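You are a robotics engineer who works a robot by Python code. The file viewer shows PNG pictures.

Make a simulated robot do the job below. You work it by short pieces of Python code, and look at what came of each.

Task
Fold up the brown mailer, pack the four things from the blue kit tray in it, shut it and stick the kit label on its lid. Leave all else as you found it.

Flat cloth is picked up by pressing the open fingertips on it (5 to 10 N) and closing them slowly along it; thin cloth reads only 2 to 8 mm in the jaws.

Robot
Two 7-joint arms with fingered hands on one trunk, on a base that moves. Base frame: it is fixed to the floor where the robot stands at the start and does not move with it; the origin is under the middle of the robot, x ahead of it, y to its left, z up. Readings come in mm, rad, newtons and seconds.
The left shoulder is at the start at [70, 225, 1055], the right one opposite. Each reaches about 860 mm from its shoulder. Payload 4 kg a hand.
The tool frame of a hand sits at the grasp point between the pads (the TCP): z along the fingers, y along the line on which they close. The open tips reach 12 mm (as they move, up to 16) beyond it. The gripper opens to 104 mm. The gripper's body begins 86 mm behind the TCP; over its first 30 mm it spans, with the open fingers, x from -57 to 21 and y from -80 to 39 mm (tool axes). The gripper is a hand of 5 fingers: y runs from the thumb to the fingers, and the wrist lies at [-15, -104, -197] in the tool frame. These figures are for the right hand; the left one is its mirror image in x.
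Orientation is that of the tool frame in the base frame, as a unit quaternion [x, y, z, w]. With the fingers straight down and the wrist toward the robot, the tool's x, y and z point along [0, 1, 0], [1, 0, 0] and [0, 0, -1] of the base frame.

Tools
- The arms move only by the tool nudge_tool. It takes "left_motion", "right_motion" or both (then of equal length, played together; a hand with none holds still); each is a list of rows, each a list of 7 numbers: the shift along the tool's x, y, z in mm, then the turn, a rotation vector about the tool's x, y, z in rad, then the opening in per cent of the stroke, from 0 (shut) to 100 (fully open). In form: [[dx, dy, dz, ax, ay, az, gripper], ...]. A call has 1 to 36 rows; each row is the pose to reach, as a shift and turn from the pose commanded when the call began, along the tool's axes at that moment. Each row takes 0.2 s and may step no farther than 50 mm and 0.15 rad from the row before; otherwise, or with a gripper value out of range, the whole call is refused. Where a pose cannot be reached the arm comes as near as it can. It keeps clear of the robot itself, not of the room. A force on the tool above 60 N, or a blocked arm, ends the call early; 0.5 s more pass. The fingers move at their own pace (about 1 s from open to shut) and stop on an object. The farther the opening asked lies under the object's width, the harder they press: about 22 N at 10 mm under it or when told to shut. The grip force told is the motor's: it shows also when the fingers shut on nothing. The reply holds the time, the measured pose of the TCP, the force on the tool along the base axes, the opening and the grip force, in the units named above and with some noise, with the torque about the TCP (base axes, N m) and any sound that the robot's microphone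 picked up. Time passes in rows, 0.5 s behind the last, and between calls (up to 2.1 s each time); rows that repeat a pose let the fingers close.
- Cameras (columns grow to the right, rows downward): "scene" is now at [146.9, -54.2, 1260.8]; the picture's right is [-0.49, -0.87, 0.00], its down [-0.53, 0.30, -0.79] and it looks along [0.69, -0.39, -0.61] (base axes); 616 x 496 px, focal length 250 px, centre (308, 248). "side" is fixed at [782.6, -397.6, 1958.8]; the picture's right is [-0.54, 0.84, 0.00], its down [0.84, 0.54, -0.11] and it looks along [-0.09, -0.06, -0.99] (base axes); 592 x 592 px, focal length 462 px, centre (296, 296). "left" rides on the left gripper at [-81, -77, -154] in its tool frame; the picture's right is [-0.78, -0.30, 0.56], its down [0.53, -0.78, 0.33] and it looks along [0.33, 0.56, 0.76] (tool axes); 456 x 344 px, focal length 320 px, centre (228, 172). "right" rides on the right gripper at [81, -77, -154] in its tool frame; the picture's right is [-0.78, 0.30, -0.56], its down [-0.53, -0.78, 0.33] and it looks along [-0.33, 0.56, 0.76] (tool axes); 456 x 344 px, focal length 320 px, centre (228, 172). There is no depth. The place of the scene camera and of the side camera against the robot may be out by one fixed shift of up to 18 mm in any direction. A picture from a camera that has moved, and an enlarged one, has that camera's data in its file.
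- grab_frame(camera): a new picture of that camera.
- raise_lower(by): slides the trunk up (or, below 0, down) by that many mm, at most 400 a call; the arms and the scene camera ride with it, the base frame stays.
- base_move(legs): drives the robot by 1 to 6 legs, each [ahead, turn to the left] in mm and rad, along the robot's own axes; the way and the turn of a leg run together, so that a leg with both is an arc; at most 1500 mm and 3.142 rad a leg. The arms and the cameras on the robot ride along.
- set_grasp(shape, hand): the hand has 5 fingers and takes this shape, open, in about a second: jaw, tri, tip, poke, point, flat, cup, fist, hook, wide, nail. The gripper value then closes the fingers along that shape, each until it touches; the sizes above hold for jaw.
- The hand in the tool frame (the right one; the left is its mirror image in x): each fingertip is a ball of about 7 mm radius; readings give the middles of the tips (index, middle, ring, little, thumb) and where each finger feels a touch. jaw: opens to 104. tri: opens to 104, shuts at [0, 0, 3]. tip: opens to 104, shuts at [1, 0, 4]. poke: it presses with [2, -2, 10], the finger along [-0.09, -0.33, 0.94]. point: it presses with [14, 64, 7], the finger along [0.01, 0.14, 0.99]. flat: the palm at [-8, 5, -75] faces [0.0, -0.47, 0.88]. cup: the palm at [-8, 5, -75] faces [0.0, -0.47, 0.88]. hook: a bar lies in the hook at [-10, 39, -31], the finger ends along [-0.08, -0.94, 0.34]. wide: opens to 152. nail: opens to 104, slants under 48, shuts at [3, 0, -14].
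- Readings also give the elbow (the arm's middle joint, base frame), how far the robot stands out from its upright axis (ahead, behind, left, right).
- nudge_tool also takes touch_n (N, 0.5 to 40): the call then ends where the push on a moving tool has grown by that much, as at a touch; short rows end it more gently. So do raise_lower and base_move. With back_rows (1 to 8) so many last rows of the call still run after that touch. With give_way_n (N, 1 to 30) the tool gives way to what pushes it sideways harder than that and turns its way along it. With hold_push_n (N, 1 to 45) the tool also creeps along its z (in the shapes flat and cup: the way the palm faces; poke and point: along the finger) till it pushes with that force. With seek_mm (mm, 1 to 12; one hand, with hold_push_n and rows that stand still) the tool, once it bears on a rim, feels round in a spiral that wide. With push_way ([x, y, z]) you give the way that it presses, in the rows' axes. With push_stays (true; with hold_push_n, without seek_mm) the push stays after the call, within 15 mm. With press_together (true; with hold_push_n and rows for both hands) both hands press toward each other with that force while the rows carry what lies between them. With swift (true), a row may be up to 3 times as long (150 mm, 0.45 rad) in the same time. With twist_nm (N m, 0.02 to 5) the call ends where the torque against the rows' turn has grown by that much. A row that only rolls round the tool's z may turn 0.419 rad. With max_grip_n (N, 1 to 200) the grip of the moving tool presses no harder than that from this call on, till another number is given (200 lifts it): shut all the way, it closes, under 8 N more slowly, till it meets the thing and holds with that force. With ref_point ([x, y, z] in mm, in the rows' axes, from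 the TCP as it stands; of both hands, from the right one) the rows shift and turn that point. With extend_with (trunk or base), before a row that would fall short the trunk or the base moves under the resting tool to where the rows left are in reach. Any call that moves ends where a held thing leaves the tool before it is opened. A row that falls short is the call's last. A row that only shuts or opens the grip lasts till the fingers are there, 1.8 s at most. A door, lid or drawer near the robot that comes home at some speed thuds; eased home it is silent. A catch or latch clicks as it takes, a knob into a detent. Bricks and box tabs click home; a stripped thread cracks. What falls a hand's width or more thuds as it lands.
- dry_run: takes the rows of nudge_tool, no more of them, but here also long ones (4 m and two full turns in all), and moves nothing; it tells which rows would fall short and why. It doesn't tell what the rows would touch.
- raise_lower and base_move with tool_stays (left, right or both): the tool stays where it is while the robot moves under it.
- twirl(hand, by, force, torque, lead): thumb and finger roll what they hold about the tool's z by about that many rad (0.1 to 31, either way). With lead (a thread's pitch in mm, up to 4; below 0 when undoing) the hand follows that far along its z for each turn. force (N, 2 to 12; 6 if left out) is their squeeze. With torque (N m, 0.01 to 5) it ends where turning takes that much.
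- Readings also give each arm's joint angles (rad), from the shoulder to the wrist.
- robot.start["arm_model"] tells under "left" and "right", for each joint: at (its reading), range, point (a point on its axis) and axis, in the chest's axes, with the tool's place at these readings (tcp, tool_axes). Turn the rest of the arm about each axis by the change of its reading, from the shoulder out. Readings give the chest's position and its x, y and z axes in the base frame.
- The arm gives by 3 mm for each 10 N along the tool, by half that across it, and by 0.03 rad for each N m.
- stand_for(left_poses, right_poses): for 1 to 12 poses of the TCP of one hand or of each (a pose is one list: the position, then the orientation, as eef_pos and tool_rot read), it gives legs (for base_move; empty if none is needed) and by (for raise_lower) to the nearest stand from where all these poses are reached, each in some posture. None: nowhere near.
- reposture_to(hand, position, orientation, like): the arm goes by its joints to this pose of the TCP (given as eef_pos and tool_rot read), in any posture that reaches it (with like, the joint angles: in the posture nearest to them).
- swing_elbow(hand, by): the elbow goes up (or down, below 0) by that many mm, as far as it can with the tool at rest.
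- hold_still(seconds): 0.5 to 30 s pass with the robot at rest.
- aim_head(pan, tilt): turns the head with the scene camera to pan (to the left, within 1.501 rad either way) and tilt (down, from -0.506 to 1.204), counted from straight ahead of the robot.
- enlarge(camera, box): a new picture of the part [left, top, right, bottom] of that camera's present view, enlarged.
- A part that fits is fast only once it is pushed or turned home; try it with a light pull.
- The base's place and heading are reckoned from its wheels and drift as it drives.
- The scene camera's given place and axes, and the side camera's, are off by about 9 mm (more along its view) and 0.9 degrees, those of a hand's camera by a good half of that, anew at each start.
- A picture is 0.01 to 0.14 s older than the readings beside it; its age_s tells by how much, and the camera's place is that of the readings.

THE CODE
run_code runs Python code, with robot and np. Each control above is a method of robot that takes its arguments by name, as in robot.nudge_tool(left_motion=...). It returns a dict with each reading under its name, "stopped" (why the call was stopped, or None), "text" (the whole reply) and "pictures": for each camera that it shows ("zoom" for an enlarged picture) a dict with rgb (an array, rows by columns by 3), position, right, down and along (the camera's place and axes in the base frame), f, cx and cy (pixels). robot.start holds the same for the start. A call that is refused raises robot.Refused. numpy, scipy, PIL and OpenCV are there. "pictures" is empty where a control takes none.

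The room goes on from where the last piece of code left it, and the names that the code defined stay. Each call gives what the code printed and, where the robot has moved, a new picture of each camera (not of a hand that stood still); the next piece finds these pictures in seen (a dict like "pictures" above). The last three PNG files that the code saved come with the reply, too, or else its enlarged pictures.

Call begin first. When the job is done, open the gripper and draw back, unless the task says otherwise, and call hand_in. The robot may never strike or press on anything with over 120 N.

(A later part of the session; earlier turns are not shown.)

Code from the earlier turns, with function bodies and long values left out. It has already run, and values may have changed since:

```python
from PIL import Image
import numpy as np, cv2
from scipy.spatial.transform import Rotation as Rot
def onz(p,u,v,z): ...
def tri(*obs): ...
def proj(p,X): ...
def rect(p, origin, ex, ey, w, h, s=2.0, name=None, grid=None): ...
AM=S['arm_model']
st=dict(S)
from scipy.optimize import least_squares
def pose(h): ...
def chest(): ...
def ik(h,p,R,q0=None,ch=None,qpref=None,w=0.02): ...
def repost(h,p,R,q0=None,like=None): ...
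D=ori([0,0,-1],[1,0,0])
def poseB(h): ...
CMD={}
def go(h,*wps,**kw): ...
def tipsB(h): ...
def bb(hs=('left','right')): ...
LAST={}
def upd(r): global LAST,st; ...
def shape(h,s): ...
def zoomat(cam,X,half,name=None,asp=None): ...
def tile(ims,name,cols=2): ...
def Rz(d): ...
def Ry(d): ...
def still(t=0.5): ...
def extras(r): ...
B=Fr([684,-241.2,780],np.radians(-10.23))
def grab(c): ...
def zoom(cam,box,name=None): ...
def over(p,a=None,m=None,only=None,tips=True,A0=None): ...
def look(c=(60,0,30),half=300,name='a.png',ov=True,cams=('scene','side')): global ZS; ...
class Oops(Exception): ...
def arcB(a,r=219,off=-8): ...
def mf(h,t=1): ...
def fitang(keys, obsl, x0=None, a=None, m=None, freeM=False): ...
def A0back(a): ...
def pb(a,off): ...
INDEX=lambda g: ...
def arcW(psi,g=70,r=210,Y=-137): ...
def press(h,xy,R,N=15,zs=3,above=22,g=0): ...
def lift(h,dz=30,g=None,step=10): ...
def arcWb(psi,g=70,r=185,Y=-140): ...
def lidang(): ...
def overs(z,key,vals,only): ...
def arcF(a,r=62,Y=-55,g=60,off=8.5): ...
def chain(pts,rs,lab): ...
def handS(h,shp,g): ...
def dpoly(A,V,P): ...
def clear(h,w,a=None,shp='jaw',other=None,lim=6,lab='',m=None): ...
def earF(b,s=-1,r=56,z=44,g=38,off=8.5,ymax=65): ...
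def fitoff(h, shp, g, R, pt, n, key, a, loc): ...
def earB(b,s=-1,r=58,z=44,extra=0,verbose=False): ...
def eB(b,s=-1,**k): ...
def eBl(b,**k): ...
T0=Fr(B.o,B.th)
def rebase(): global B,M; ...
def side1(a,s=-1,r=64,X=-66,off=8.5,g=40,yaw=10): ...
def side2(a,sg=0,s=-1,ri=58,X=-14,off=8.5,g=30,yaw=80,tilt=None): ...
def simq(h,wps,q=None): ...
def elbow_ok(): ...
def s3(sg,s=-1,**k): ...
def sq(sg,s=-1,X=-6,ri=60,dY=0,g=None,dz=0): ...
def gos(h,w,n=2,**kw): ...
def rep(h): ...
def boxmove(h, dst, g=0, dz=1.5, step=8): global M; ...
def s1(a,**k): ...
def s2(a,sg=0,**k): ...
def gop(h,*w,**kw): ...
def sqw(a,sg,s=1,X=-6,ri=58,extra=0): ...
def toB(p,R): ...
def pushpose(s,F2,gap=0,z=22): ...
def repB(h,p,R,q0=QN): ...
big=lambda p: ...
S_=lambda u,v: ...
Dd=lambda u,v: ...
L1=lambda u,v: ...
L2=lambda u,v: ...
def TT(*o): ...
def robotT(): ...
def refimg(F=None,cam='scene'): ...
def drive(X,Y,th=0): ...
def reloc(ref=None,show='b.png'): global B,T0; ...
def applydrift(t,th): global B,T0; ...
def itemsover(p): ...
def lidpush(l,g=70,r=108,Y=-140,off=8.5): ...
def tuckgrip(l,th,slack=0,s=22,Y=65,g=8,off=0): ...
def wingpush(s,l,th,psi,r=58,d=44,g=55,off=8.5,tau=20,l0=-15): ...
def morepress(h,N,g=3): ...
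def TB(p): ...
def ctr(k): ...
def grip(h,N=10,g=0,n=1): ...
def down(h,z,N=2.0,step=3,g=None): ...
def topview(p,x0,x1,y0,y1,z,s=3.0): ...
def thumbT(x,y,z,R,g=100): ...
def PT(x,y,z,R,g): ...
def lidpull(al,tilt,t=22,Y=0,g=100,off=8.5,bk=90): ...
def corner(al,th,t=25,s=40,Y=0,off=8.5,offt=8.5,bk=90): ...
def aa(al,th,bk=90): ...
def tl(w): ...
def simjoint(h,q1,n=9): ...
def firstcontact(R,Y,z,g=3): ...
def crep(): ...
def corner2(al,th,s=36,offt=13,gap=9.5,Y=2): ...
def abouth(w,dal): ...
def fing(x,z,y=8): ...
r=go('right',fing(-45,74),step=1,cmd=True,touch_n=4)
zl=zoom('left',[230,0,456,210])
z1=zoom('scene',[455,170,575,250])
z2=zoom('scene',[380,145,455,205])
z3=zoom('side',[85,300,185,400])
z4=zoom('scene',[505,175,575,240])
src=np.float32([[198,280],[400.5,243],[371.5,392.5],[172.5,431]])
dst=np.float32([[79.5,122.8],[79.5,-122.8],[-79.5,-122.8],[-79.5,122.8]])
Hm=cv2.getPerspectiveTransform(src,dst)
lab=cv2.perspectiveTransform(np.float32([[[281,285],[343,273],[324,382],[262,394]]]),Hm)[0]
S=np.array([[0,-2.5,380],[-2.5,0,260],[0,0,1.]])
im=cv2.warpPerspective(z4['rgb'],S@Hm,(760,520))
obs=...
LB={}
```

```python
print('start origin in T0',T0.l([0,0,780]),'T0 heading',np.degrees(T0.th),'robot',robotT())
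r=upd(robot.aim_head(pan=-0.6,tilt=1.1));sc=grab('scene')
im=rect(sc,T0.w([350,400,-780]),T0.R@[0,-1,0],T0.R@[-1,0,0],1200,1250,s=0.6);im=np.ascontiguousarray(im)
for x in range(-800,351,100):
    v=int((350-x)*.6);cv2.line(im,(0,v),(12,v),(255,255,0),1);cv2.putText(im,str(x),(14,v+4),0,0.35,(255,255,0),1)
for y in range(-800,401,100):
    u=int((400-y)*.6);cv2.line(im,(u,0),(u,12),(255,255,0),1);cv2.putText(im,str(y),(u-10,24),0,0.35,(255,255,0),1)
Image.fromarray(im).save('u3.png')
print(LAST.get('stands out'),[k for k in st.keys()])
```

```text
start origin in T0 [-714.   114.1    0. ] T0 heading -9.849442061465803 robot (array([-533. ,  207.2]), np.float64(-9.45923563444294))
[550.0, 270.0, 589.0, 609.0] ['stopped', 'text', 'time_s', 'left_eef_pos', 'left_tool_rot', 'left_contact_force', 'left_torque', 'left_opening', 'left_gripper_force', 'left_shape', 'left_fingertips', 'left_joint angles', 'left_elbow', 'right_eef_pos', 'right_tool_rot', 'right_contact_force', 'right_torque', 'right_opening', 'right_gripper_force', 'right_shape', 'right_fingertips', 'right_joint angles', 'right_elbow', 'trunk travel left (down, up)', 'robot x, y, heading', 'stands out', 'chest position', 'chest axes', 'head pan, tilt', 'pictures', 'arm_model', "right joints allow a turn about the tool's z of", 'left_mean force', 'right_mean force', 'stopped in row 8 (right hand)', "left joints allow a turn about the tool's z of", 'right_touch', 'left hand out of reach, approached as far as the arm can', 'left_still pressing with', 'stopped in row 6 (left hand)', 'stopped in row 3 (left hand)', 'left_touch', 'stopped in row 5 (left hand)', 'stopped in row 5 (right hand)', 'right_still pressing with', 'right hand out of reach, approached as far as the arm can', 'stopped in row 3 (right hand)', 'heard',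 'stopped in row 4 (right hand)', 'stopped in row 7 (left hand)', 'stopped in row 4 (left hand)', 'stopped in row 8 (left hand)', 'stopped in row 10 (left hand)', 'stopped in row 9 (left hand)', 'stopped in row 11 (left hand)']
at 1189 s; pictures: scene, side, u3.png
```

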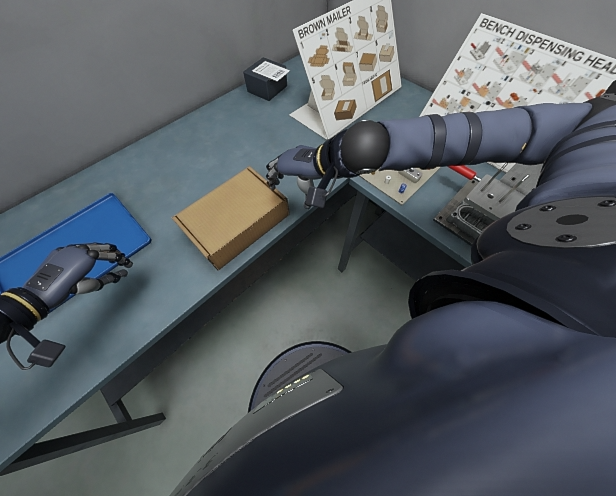

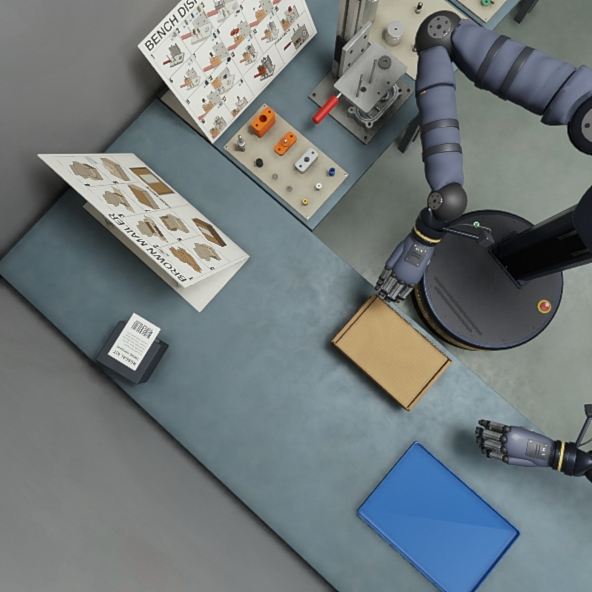

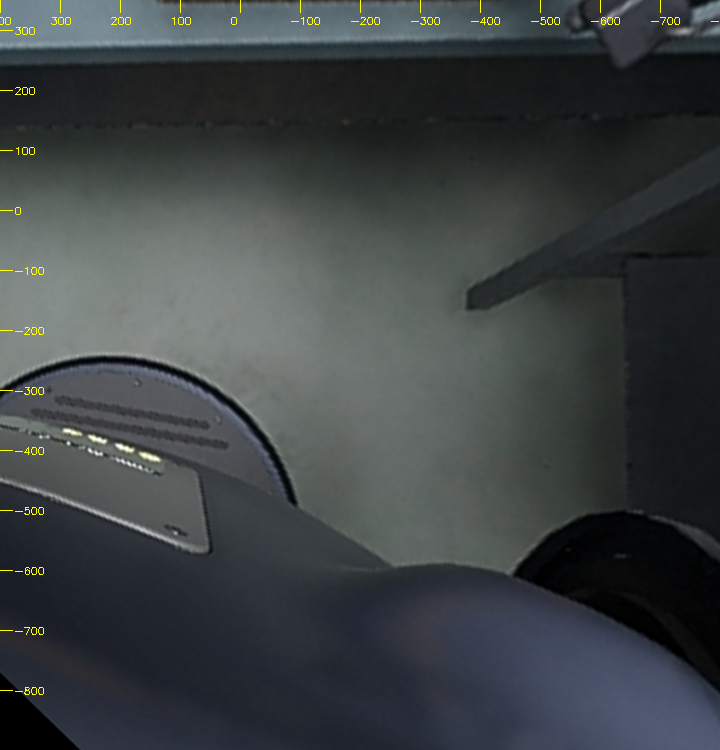

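```python
def palmup(az):
    z=np.array([np.cos(np.radians(az)),np.sin(np.radians(az)),0]);y=np.array([0,0,-1.]);return np.stack([np.cross(y,z),y,z],1)
Nn=(LB['near-left']+LB['near-right'])/2;av=(LB['far-left']+LB['far-right'])/2-Nn;av[2]=0;av/=np.linalg.norm(av);lv=np.array([-av[1],av[0],0]);Nn[2]=77.3
pin=Nn+12*av+22*lv;print(pin,np.degrees(np.arctan2(av[1],av[0])))
def chestat(X,Y,hd,dz=0):
    cp,cR=chest();p=T0.w([X,Y,0]);p[2]=cp[2]+dz;return p,T0.R@Rz(hd)
rng=np.random.default_rng(0);rg=np.array(AM['left']['range'])
def sols(p,R,ch,n=14):
    out=[]
    for i in range(n):
        q,e,er,pts=ik('left',p,R,q0=rng.uniform(rg[:,0],rg[:,1])*.8,ch=ch)
        if e<1 and er<.01 and all(np.abs(q-o[0]).max()>.4 for o in out): out.append((q,T0.l(pts[3])))
    for q,e in out: print('   ',q.round(2).tolist(),'elb',e.round())
    return out
ch=chestat(-345,70,-55)
print('pick');s1=sols(T0.w(pin),T0.R@palmup(-62),ch)
print('carry');Rc=Rz(-9.5);pc=np.array([-533,207,0])+Rc@[620,250,230];s2=sols(T0.w(pc),T0.R@palmup(-20),chest())
print('place');s3=sols(B.w([-41,2,125]),B.R@Ry(25)@palmup(-74),chest())
print(st['left_joint angles'],st['trunk travel left (down, up)'])
```

```text
[ 348.2 -434.3   77.3] 12.456550828825872
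pick
    [1.24, 0.51, -1.8, 0.85, 0.75, -0.26, -2.15] elb [158.  -5. 326.]
    [1.06, 0.51, -1.36, 0.85, -2.38, 0.38, 0.61] elb [148.  10. 286.]
    [0.79, -0.11, 0.54, 0.85, 0.08, -0.74, 2.46] elb [  0. -75. 208.]
    [1.35, -0.25, 2.1, 0.85, 2.58, 0.58, -1.66] elb [   5. -153.  346.]
carry
    [0.36, -0.1, 0.22, 2.05, 0.17, -1.52, 2.78] elb [-298.  367.  127.]
    [1.22, 1.1, -1.46, 2.05, 0.54, -0.88, -2.04] elb [-224.  672.  372.]
    [0.83, 1.03, -0.98, 2.05, -2.59, 0.99, 0.88] elb [-240.  664.  311.]
place
    [0.99, 0.47, -1.37, 1.69, -1.74, 0.73, 0.09] elb [-153.  506.  264.]
    [0.4, 0.03, -0.49, 1.69, 0.9, -1.43, 2.89] elb [-284.  394.  130.]
    [1.61, 0.34, -2.2, 1.69, 2.42, -0.12, 2.73] elb [-98. 459. 429.]
[1.606, 1.101, -2.187, 2.025, -0.593, -0.103, 1.946] [-704.0, 236.0]
at 1189 s; pictures: none, as the robot has not moved
```

```python
upd(robot.aim_head(pan=-0.05,tilt=0.8))
gop('left',(np.array([80,330,260.]),Rz(-40)@Ry(-35)@D,60),step=30)
gop('right',(np.array([-70,-140,260.]),Rz(12)@Ry(-25)@D,60),(np.array([-30,-130,400.]),Rz(10)@Ry(-45)@D,60),step=30)
bb()
pc[2]=250
qc,e,er,pts=ik('left',T0.w(pc),T0.R@palmup(-20),q0=np.array([0.83,1.03,-0.98,2.05,-2.3,0.9,0.8]),qpref=np.array([1.0,1.03,-1.2,2.05,-2.3,0.9,0.8]));print(qc.round(2),e)
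simjoint('left',qc)
```

```text
left pB [ 78.8 330.  262.3] FB [-0.6 -0.  -1.5] open 64.4 g 0.0 q [2.05, 1.25, -2.37, 2.03, -0.28, -0.19, 1.9] elb [542.8, 501.8, 1254.6]
right pB [ -29.3 -130.5  400.2] FB [-0.3  0.4  0.1] open 62.6 g 0.1 q [0.92, 1.34, -0.74, 2.32, 0.57, -0.69, 1.0] elb [149.9, -502.1, 1171.4]
[ 0.9  1.1 -1.   2.  -2.5  1.   0.9] 0.00970967536243927
  tcp [80, 330, 263] wr [-63, 469, 364] elb [-260, 682, 476] cam [-105, 370, 351]
  tcp [60, 292, 261] wr [-61, 450, 364] elb [-248, 676, 466] cam [-123, 373, 319]
  tcp [42, 267, 252] wr [-59, 432, 364] elb [-237, 670, 452] cam [-124, 387, 289]
  tcp [32, 253, 239] wr [-59, 415, 363] elb [-229, 665, 436] cam [-109, 404, 267]
  tcp [34, 249, 228] wr [-60, 402, 362] elb [-223, 660, 418] cam [-82, 420, 257]
  tcp [48, 254, 220] wr [-61, 391, 360] elb [-220, 655, 398] cam [-50, 433, 261]
  tcp [71, 269, 221] wr [-62, 384, 359] elb [-220, 651, 377] cam [-23, 446, 278]
  tcp [99, 293, 231] wr [-63, 382, 357] elb [-223, 648, 355] cam [-6, 458, 305]
  tcp [126, 330, 250] wr [-65, 384, 354] elb [-230, 646, 333] cam [-2, 471, 336]
at 1195 s; pictures: scene, right, left, side
```

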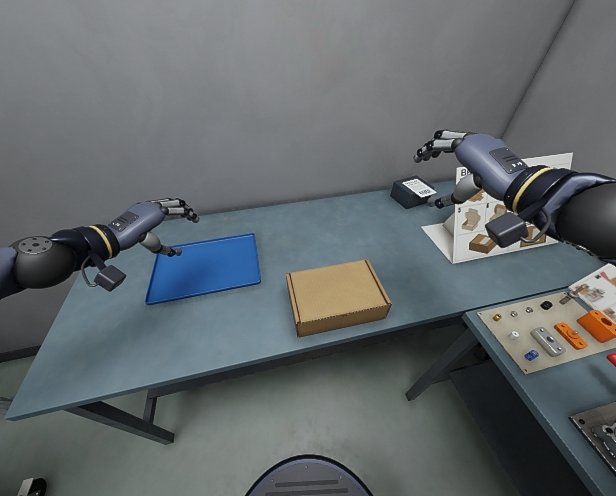

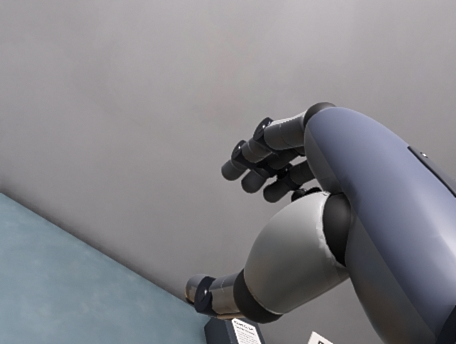

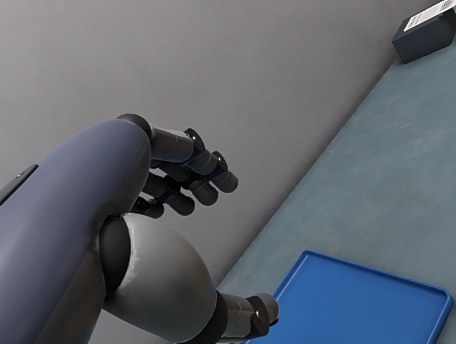

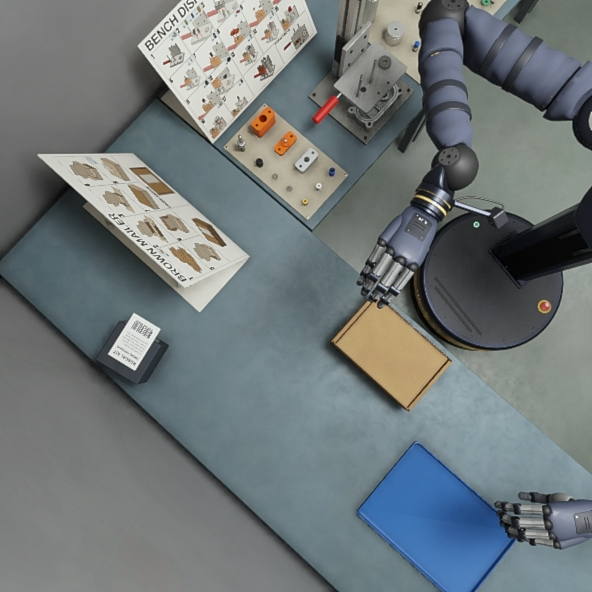

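```python
shape('left','tip')
r=repost('left',T0.w(pc),T0.R@palmup(-20),q0=qc);extras(r);CMD.clear();bb('left')
for g in(35,15,3):
    p,R=poseB('left');gos('left',(p,R,g),n=2);still(0.8);print(g,st['left_opening'],st['left_fingertips'])
p,R=poseB('left');gos('left',(p,R,40),n=2)
r=upd(robot.raise_lower(by=90));extras(r);CMD.clear();bb()
upd(robot.aim_head(pan=-1.5,tilt=0.45))
```

```text
left pB [127.  330.8 251. ] FB [0.8 0.6 0. ] open 103.8 g 0.0 q [0.86, 1.04, -0.98, 2.06, -2.55, 1.01, 0.87] elb [561.9, 458.5, 1104.6]
35 37.4 [[-0.9, 25.1, 3.8], [8.9, -4.3, -47.1], [25.0, -7.0, -54.2], [36.3, -8.3, -61.8], [0.7, -25.8, 3.2]]
15 13.2 [[0.3, 14.8, 4.7], [8.7, -4.2, -47.1], [24.9, -7.0, -54.7], [36.3, -8.3, -61.8], [-0.4, -16.6, 2.5]]
3 6.0 [[-1.3, 9.1, 3.3], [9.2, -4.0, -46.8], [25.1, -6.0, -55.2], [36.2, -8.2, -62.3], [-0.2, -10.5, 3.1]]
left pB [124.5 331.1 338.7] FB [-0.1 -0.3 -0.6] open 41.8 g 0.0 q [0.86, 1.04, -0.97, 2.06, -2.55, 1.01, 0.87] elb [565.2, 461.2, 1190.1]
right pB [ -29.7 -128.6  489.5] FB [ 0.2 -0.9  0.4] open 62.6 g 0.0 q [0.92, 1.34, -0.74, 2.32, 0.56, -0.69, 1.0] elb [154.2, -501.1, 1263.4]
at 1212 s; pictures: scene, right, left, side
```

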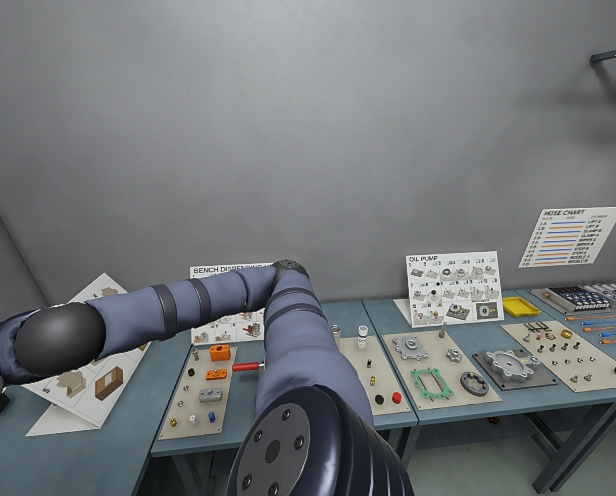

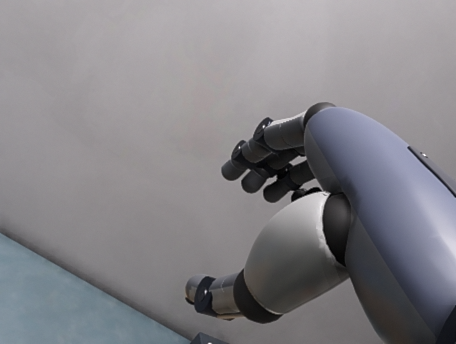

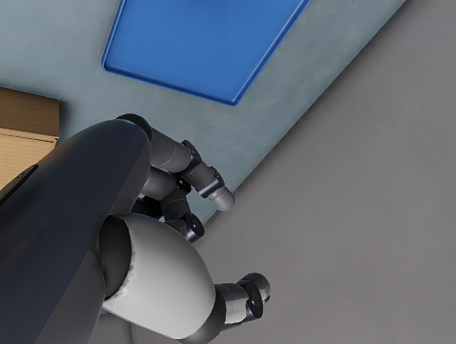

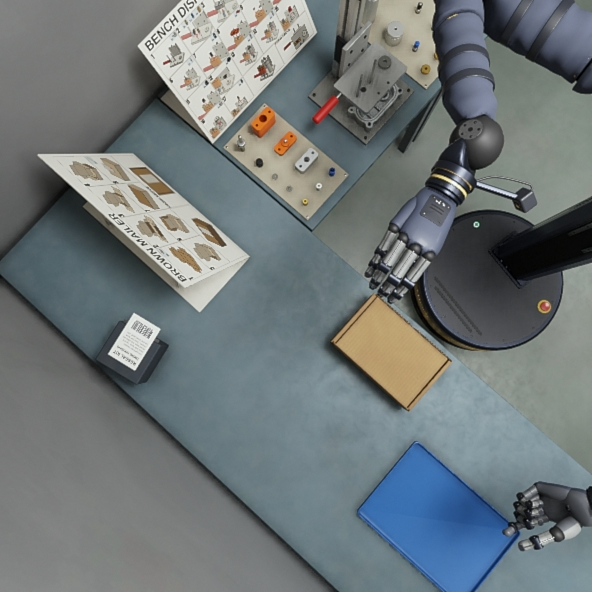

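```python
upd(robot.aim_head(pan=0.0,tilt=0.75))
drive(-345,70,-55);bb()
upd(robot.aim_head(pan=0.35,tilt=0.7))
def labelover(p,L=None):
    im=np.ascontiguousarray(p['rgb']).copy();L=L or LB
    c_=np.array([L[k] for k in('far-left','far-right','near-right','near-left')])
    cv2.polylines(im,[np.round((proj(p,T0.w(c_))-.5)*16).astype(np.int32)],True,(255,0,255),1,cv2.LINE_AA,4)
    for t in tipsB('left')[[0,4]]:
        if (B.w(t)-p['position'])@p['along']>10: cv2.circle(im,tuple(int(x) for x in proj(p,B.w(t))),2,(0,255,0),-1)
    return im
zs=zoomat('scene',TB([390,-440,60]),130);zb=zoomat('scene',(0,0,60),200)
tile([labelover(zs),over(zb,a=aa(-1.5,90),only=['F','sL','sR','lid'])],'u4.png')
```

```text
[[0, -0.4653827358106077], [232.77146408155187, 0], [0, -0.3294535462432696]]
(array([-351.6,   70.2]), np.float64(-55.12397190636955))
left pB [ 216.7 -315.8  339.9] FB [ 0.3  0.4 -0.2] open 41.8 g 0.1 q [0.86, 1.04, -0.97, 2.06, -2.55, 1.01, 0.87] elb [895.6, -91.1, 1193.0]
right pB [-222.6 -527.4  489.6] FB [-0.3  0.5  0. ] open 62.6 g 0.0 q [0.92, 1.34, -0.74, 2.32, 0.57, -0.69, 1.0] elb [-78.8, -472.7, 1262.9]
at 1220 s; pictures: scene, right, left, side, u4.png
```

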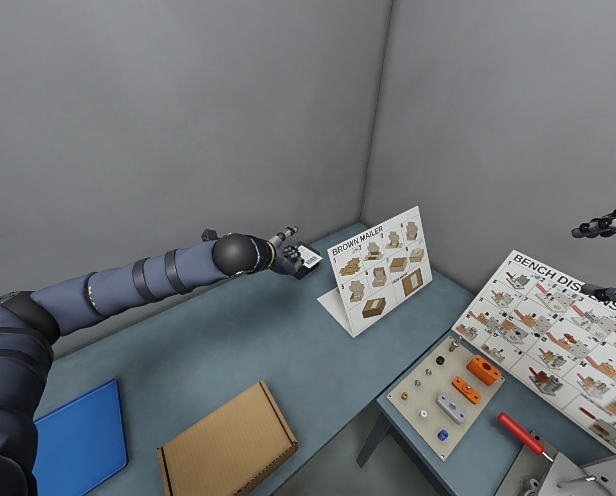

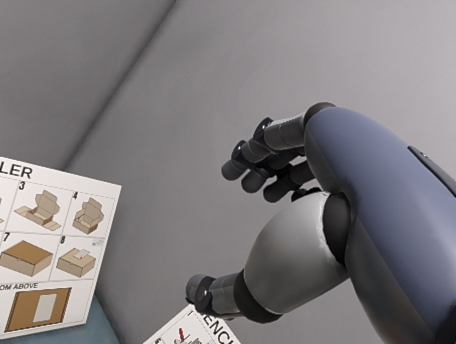

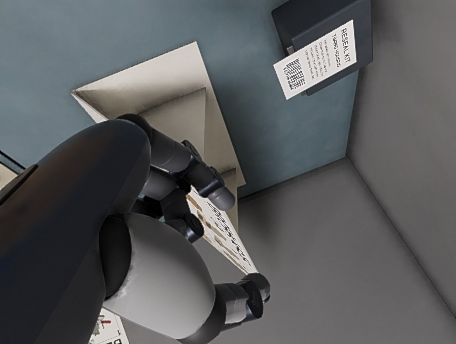

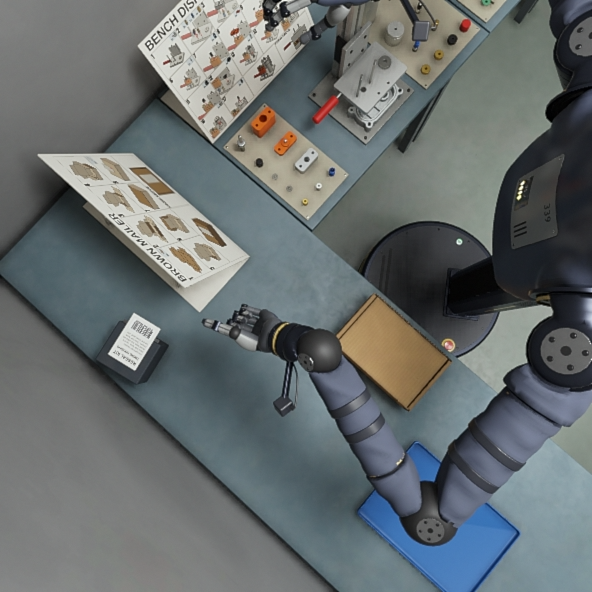

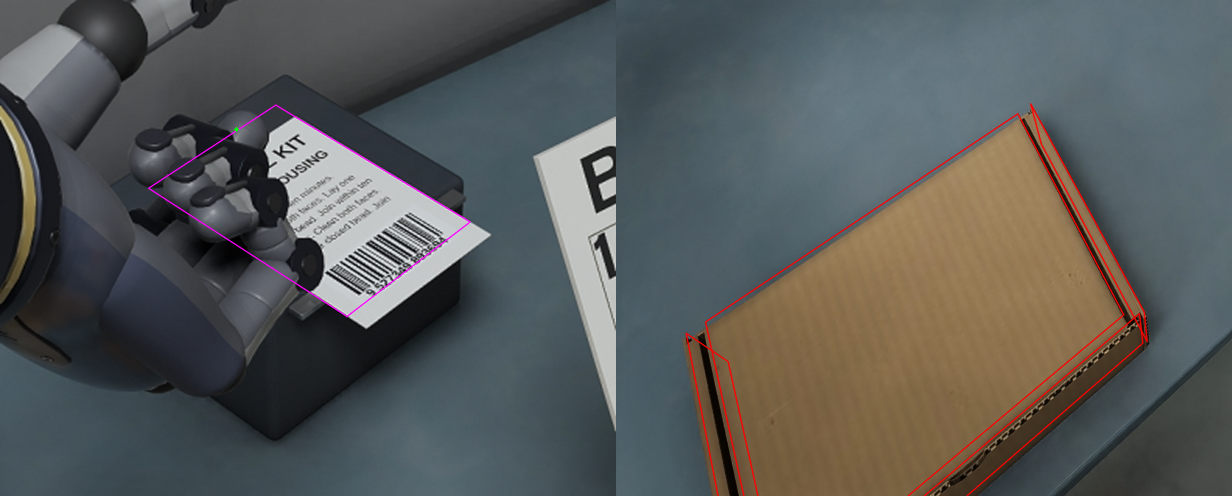

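```python
ZL=[]
def shot():
    still(0.5);p=grab('left');c_=np.array(list(LB.values()));uv=proj(p,T0.w(c_));cu=uv.mean(0);h=max(np.ptp(uv[:,0])/456,np.ptp(uv[:,1])/344)*.5*1.5
    box=[max(0,cu[0]-h*456),max(0,cu[1]-h*344),min(456,cu[0]+h*456),min(344,cu[1]+h*344)]
    z=zoom('left',box);ZL.append(z);return z
shot()
r=upd(robot.raise_lower(by=-110,tool_stays='right'));extras(r);CMD.clear();bb()
Rp_=palmup(-62);zt_=Rp_[:,2]
for p in (pin-130*zt_+[0,0,90],pin-75*zt_+[0,0,25]):
    gop('left',PT(*p,Rp_,40),step=20);shot()
bb('left')
tile([labelover(z) for z in ZL],'u5.png',3)
```

```text
left pB [ 216.  -316.   230.9] FB [ 0.6  0.4 -0.1] open 41.8 g 0.1 q [0.86, 1.04, -0.97, 2.06, -2.55, 1.01, 0.87] elb [895.4, -88.9, 1085.2]
right pB [-221.9 -526.5  492. ] FB [-0.4 -0.4  0.6] open 62.6 g 0.0 q [1.26, 1.22, -0.68, 2.21, 0.98, -0.95, 0.74] elb [-47.8, -507.5, 1172.4]
left pB [ 317.5 -391.3  103.2] FB [-0.4 -0.4  0.8] open 41.8 g 0.1 q [0.85, 0.76, -1.06, 1.38, -2.61, 0.64, 0.71] elb [860.4, -162.5, 1036.0]
at 1227 s; pictures: scene, left, side, u5.png
```

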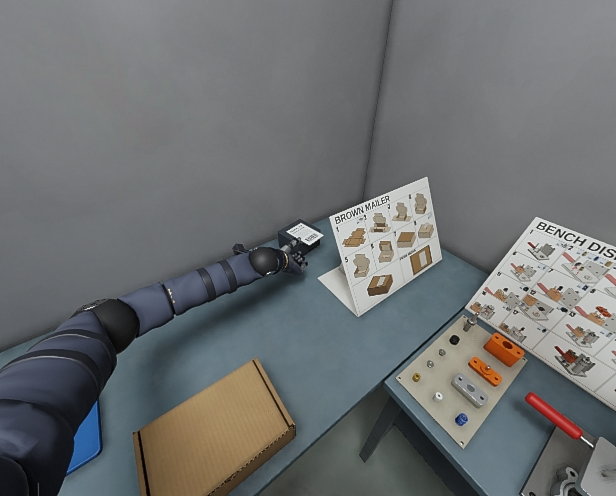

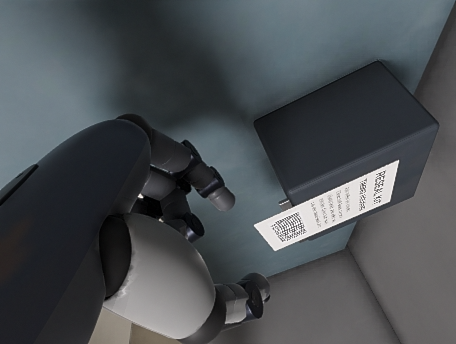

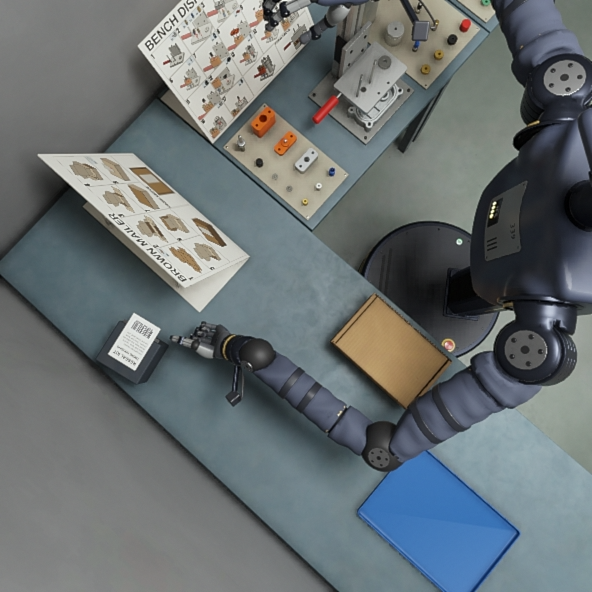

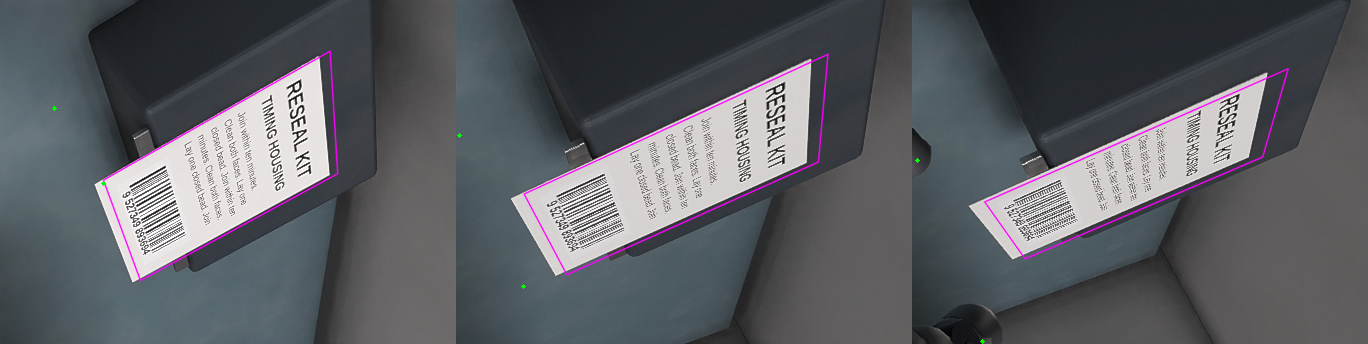

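```python
def quad(p,pred,th=150):
    im=p['rgb'];m=(im.min(2)>th).astype(np.uint8)
    cs,_=cv2.findContours(m,cv2.RETR_EXTERNAL,cv2.CHAIN_APPROX_NONE)
    c0=pred.mean(0);c=max(cs,key=lambda c:cv2.contourArea(c)*(cv2.pointPolygonTest(cv2.convexHull(c),tuple(map(float,c0)),False)>=0))
    hull=cv2.convexHull(c)
    for eps in np.arange(2,30,1.):
        a=cv2.approxPolyDP(hull,eps,True)[:,0].astype(float)
        if len(a)==4:break
    pts=c[:,0].astype(float);Ls=[]
    for i in range(4):
        u,v=a[i],a[(i+1)%4];d=(v-u)/np.linalg.norm(v-u);t=(pts-u)@d/np.linalg.norm(v-u);n=np.abs((pts-u)@[-d[1],d[0]])
        s=pts[(t>.1)&(t<.9)&(n<3)];vx,vy,x0,y0=cv2.fitLine(s.astype(np.float32),cv2.DIST_HUBER,0,.01,.01)[:,0]
        nn=np.array([-vy,vx]);nn*=np.sign(nn@([x0,y0]-a.mean(0)));Ls.append((nn,nn@[x0,y0]+.5))
    cr=np.array([np.linalg.solve([Ls[i-1][0],Ls[i][0]],[Ls[i-1][1],Ls[i][1]]) for i in range(4)])+.5
    off=cr.mean(0)-pred.mean(0)
    return np.array([cr[np.argmin(np.linalg.norm(cr-(q+off),axis=1))] for q in pred])
KS=('far-left','far-right','near-right','near-left')
C0=np.array([LB[k] for k in KS]);Q=[quad(z,proj(z,T0.w(C0))) for z in ZL]
for i,k in enumerate(KS):
    X,e=tri(*[(z,*q[i]) for z,q in zip(ZL,Q)]);print(k,T0.l(X),e)
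LOC=np.array([[114,38,0],[114,-38,0],[0,-38,0],[0,38,0.]])
f=lambda x:np.concatenate([((proj(z,T0.w(x[:3]+LOC@Rz(x[3]).T))-q)*320/z['f']).ravel() for z,q in zip(ZL,Q)])
s=least_squares(f,list(Nn)+[12.4]);print(s.x,s.fun)
for u,v,z in((134,131,ZL[0]),(565-456,150,ZL[1]),(1020-912,158,ZL[2])):
    X=T0.l(onz(z,u,v,780+s.x[2]-2));print('lip corner in label frame',(X-s.x[:3])@Rz(s.x[3]))
```

```text
far-left [ 440.3 -398.8   75.3] [0.8, 0.2, 0.8]
far-right [ 455.9 -472.9   75.8] [0.8, 0.2, 0.8]
near-right [ 344.3 -496.4   75.7] [0.7, 0.2, 0.9]
near-left [ 328.2 -421.7   75.6] [0.7, 0.2, 0.9]
[ 336.  -459.2   75.6   12. ] [-0.8  0.3 -0.9  0.1 -0.7 -0.  -0.6  0.1 -0.5 -0.1 -0.5 -0.3 -0.5  0.  -0.3  0.1  0.9 -0.   0.5 -0.3  0.5  0.1  1.1  0.2]
lip corner in label frame [26.4 52.4 -2. ]
lip corner in label frame [24.9 49.  -2. ]
lip corner in label frame [24. 54. -2.]
at 1227 s; pictures: none, as the robot has not moved
```

```python
Nn=s.x[:3].copy();RL=Rz(s.x[3]);LB={k:Nn+RL@LOC[i] for i,k in enumerate(KS)}
pin=Nn+RL@[11,22,0];PC=np.array([0,-0.7,3.3])
tcp=pin-Rp_@PC
gop('left',PT(*(tcp-55*zt_),Rp_,40),step=12);rep('left')
gop('left',PT(*tcp,Rp_,40),step=7,cmd=True);still(0.6);rep('left')
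print((T0.l(B.w(tipsB('left')))-Nn)@RL)
p=grab('left');zs=zoomat('side',TB(pin),90)
tile([cv2.resize(labelover(p),None,fx=1.5,fy=1.5),zs['rgb']],'u6.png')
```

```text
[ 319.1 -403.    74.2] F [ 0.5 -0.1 -0.2] T [0.03, 0.01, 0.01] 41.8 0.1 None
[ 346.9 -452.3   74.3] F [-0.9 -0.2 -0.9] T [0.01, 0.01, -0.04] 41.8 0.1 None
[[ 12.5  22.4 -28.3]
 [-10.5  68.7   2.8]
 [-28.1  72.4   4.8]
 [-40.8  76.1   6.9]
 [ 12.2  23.4  27.9]]
at 1230 s; pictures: scene, left, side, u6.png
```

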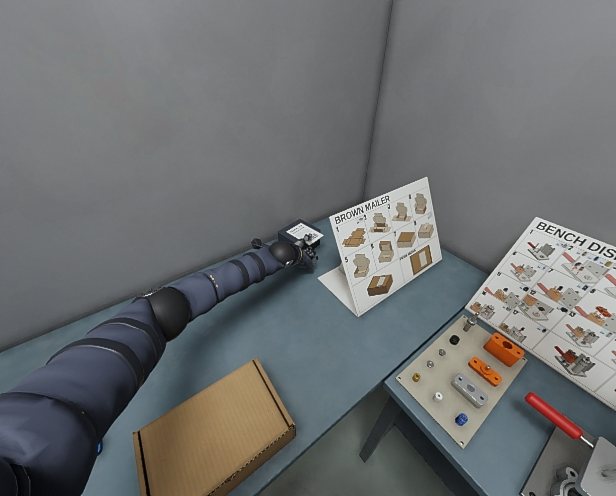

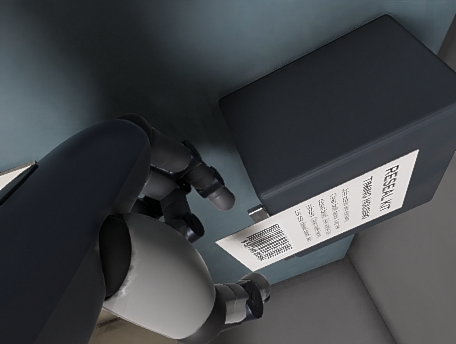

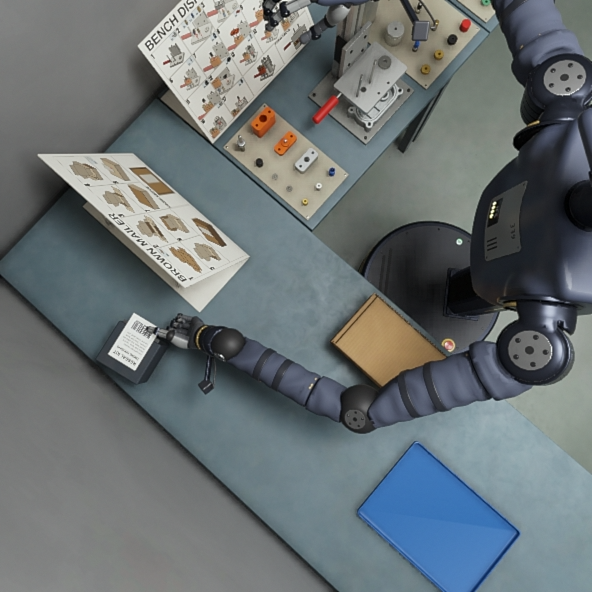

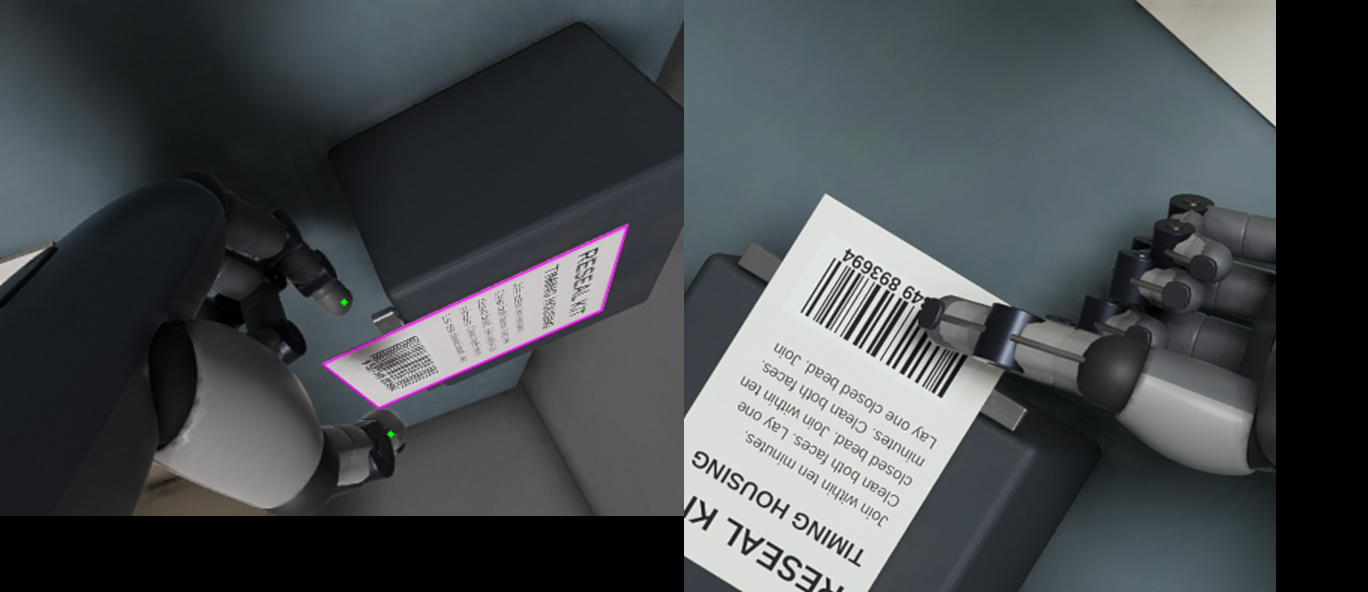

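```python
grip('left',12,g=12);still(0.5);print((T0.l(B.w(tipsB('left')))[[0,4]]-Nn)@RL)
grip('left',12,g=0);still(0.8);rep('left');print((T0.l(B.w(tipsB('left')))[[0,4]]-Nn)@RL, st['left_fingertips'])
p=grab('left');zs=zoomat('side',TB(pin),90)
tile([cv2.resize(labelover(p),None,fx=1.5,fy=1.5),zs['rgb']],'u7.png')
```

```text
[ 347.  -452.1   74.4] F [ 0.6 -0.6  0.6] T [0.03, 0.01, -0.03] 14.4 0.1 None
[[ 13.7  22.1 -14.5]
 [ 12.6  23.   11.8]]
[ 347.1 -451.9   74.1] F [-1.1 -0.3  0.5] T [0.02, -0.05, -0.01] 0.1 12.5 [[-0.2, -3.4, 4.1], None, None, None, [-0.4, -3.5, 3.3]]
[ 347.  -452.1   74.4] F [0.3 0.8 1.1] T [-0.04, -0.02, -0.01] 0.1 11.8 [[-2.1, -0.4, 4.0], None, None, None, [-2.1, -1.2, 3.4]]
[[16.1 23.4 -5.4]
 [12.3 23.7  3.8]] [[-3.8, 4.2, 4.1], [9.2, -2.9, -55.8], [24.7, -7.9, -63.0], [35.6, -6.7, -68.0], [-0.3, -5.0, 2.8]]
at 1234 s; pictures: scene, left, side, u7.png
```

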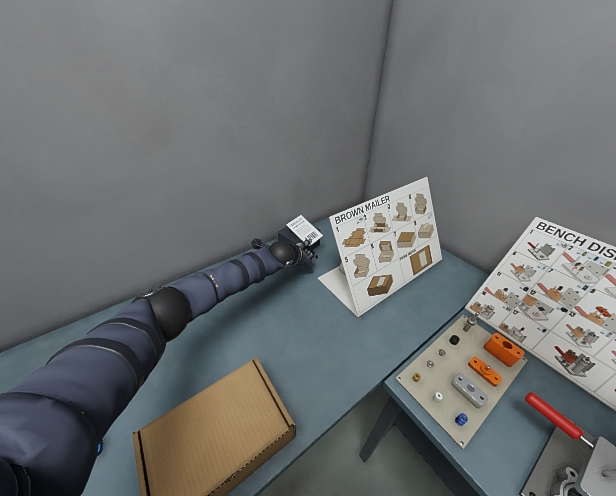

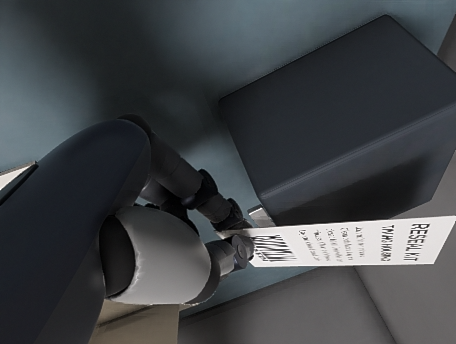

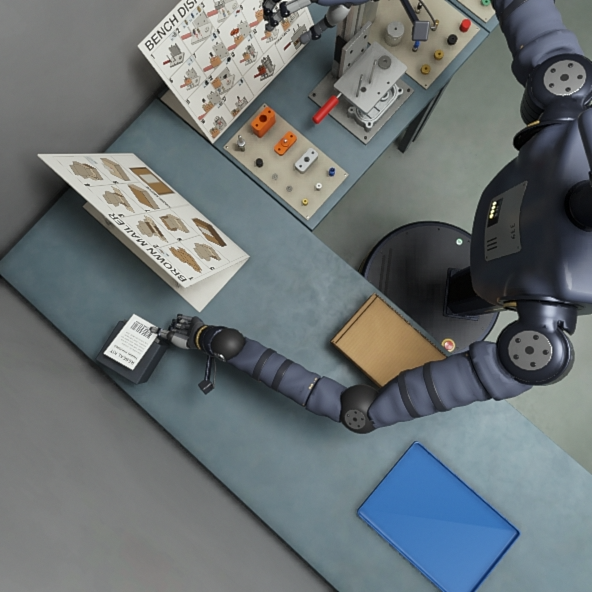

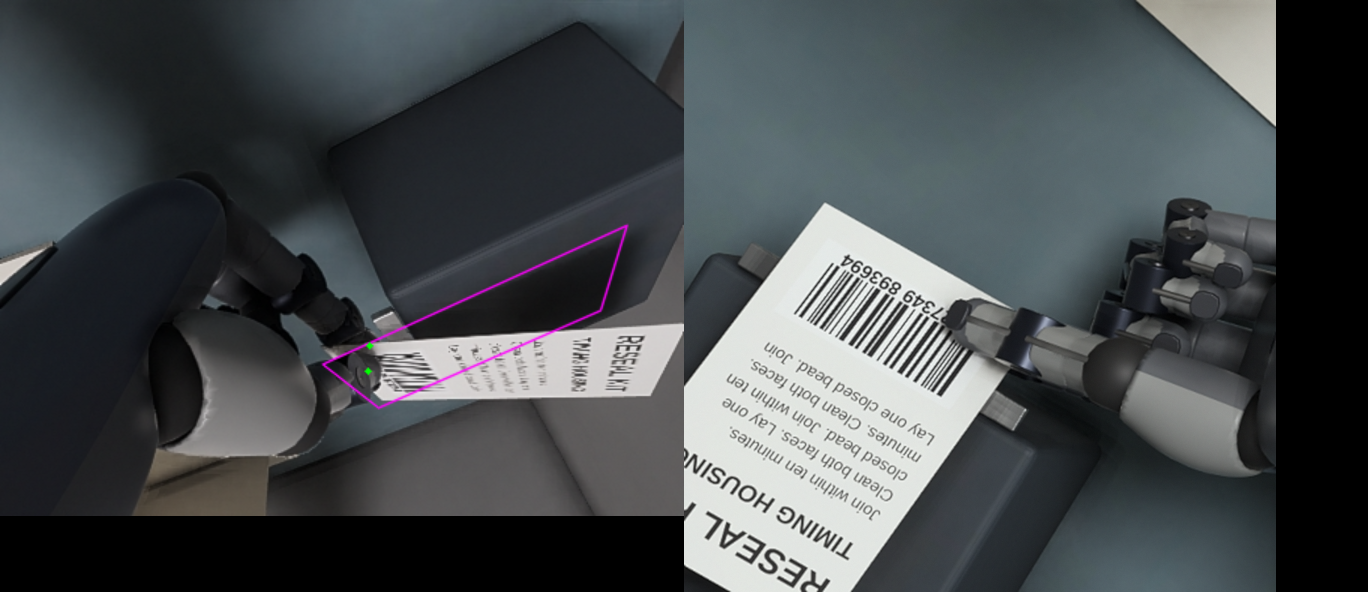

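```python
grip('left',4,g=0,n=3);still(1.5);rep('left');print((T0.l(B.w(tipsB('left')))[[0,4]]-Nn)@RL, st['left_fingertips'])
p=grab('left');zs=zoomat('side',TB(pin),90)
tile([cv2.resize(labelover(p),None,fx=1.5,fy=1.5),zs['rgb']],'u8.png')
```

```text
[ 347.  -452.1   74.4] F [-0.8  0.5 -1.1] T [0.02, 0.04, -0.01] 0.1 4.7 [[-0.2, -1.1, 4.0], None, None, None, [-1.7, -2.0, 2.6]]
[ 347.  -452.1   74.4] F [ 0.5 -0.2  0.7] T [0.0, -0.01, 0.01] 0.1 4.4 [[-0.7, -1.8, 3.8], None, None, None, [-0.8, -1.0, 3.7]]
[[13.9 22.4 -4.7]
 [12.  23.6  5.4]] [[-1.4, 3.5, 4.5], [8.9, -3.4, -56.0], [24.8, -6.0, -63.3], [37.1, -6.1, -69.5], [0.0, -6.6, 2.8]]
at 1237 s; pictures: scene, side, u8.png
```

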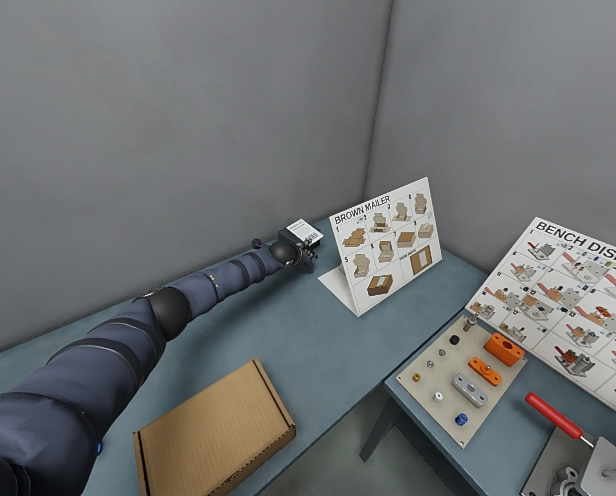

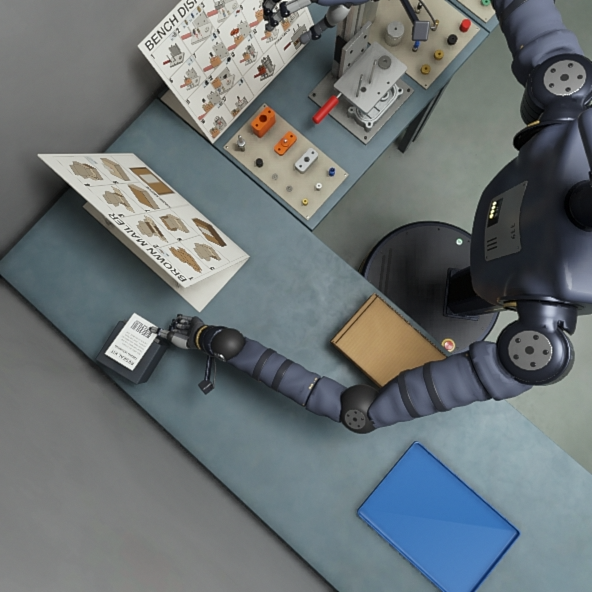

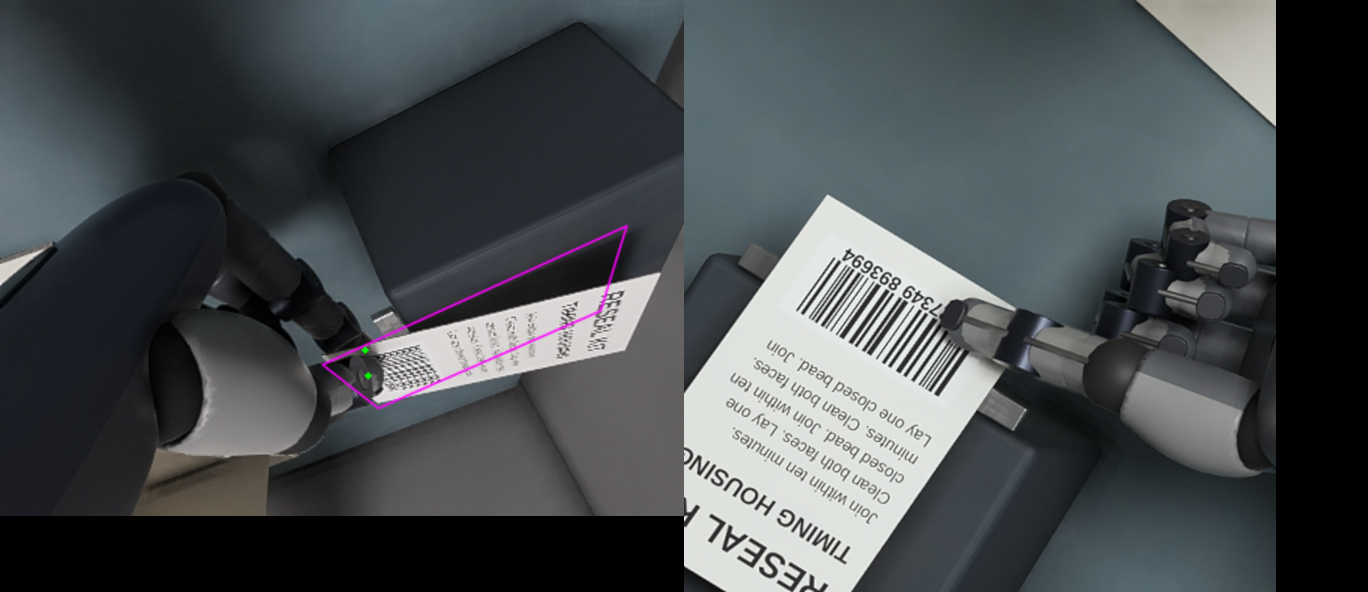

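```python
gop('left',PT(*(tcp+[-3,3,25]),Rp_,0),step=5);rep('left')
go('left',PT(*(tcp-60*zt_+[0,0,70]),Rp_,0),PT(*(tcp-150*zt_+[0,0,150]),Rp_,0),step=14,cmd=True);still(1.5);rep('left');print(st['left_fingertips'])
def inhand(Xl0=None):
    p=grab('left');pw,Rw=pose('left')
    def corners(x): return x[:3]+LOC@Rot.from_rotvec(x[3:]).as_matrix().T
    return p,pw,Rw,corners
p=grab('left');zs=zoomat('side',poseB('left')[0]+[45,-10,0],110);zc=zoomat('scene',poseB('left')[0]+[45,-10,0],110)
tile([cv2.resize(p['rgb'],None,fx=1.35,fy=1.35),zs['rgb'],zc['rgb']],'u9.png')
```

```text
[ 343.  -451.2   99.6] F [ 0.1 -1.2  0.2] T [0.03, 0.01, 0.04] 0.1 4.0 [[-1.0, -0.5, 3.4], None, None, None, [-1.2, -0.9, 4.5]]
[ 274.1 -321.   224.7] F [-0.2 -0.7 -0.3] T [0.02, -0.03, 0.04] 0.1 3.8 [[-1.7, -0.9, 4.3], None, None, None, [0.0, -0.4, 3.7]]
[[-1.4, 3.5, 4.5], [8.9, -3.4, -56.0], [24.8, -6.0, -63.3], [37.1, -6.1, -69.5], [0.0, -6.6, 2.8]]
at 1243 s; pictures: scene, left, side, u9.png
```

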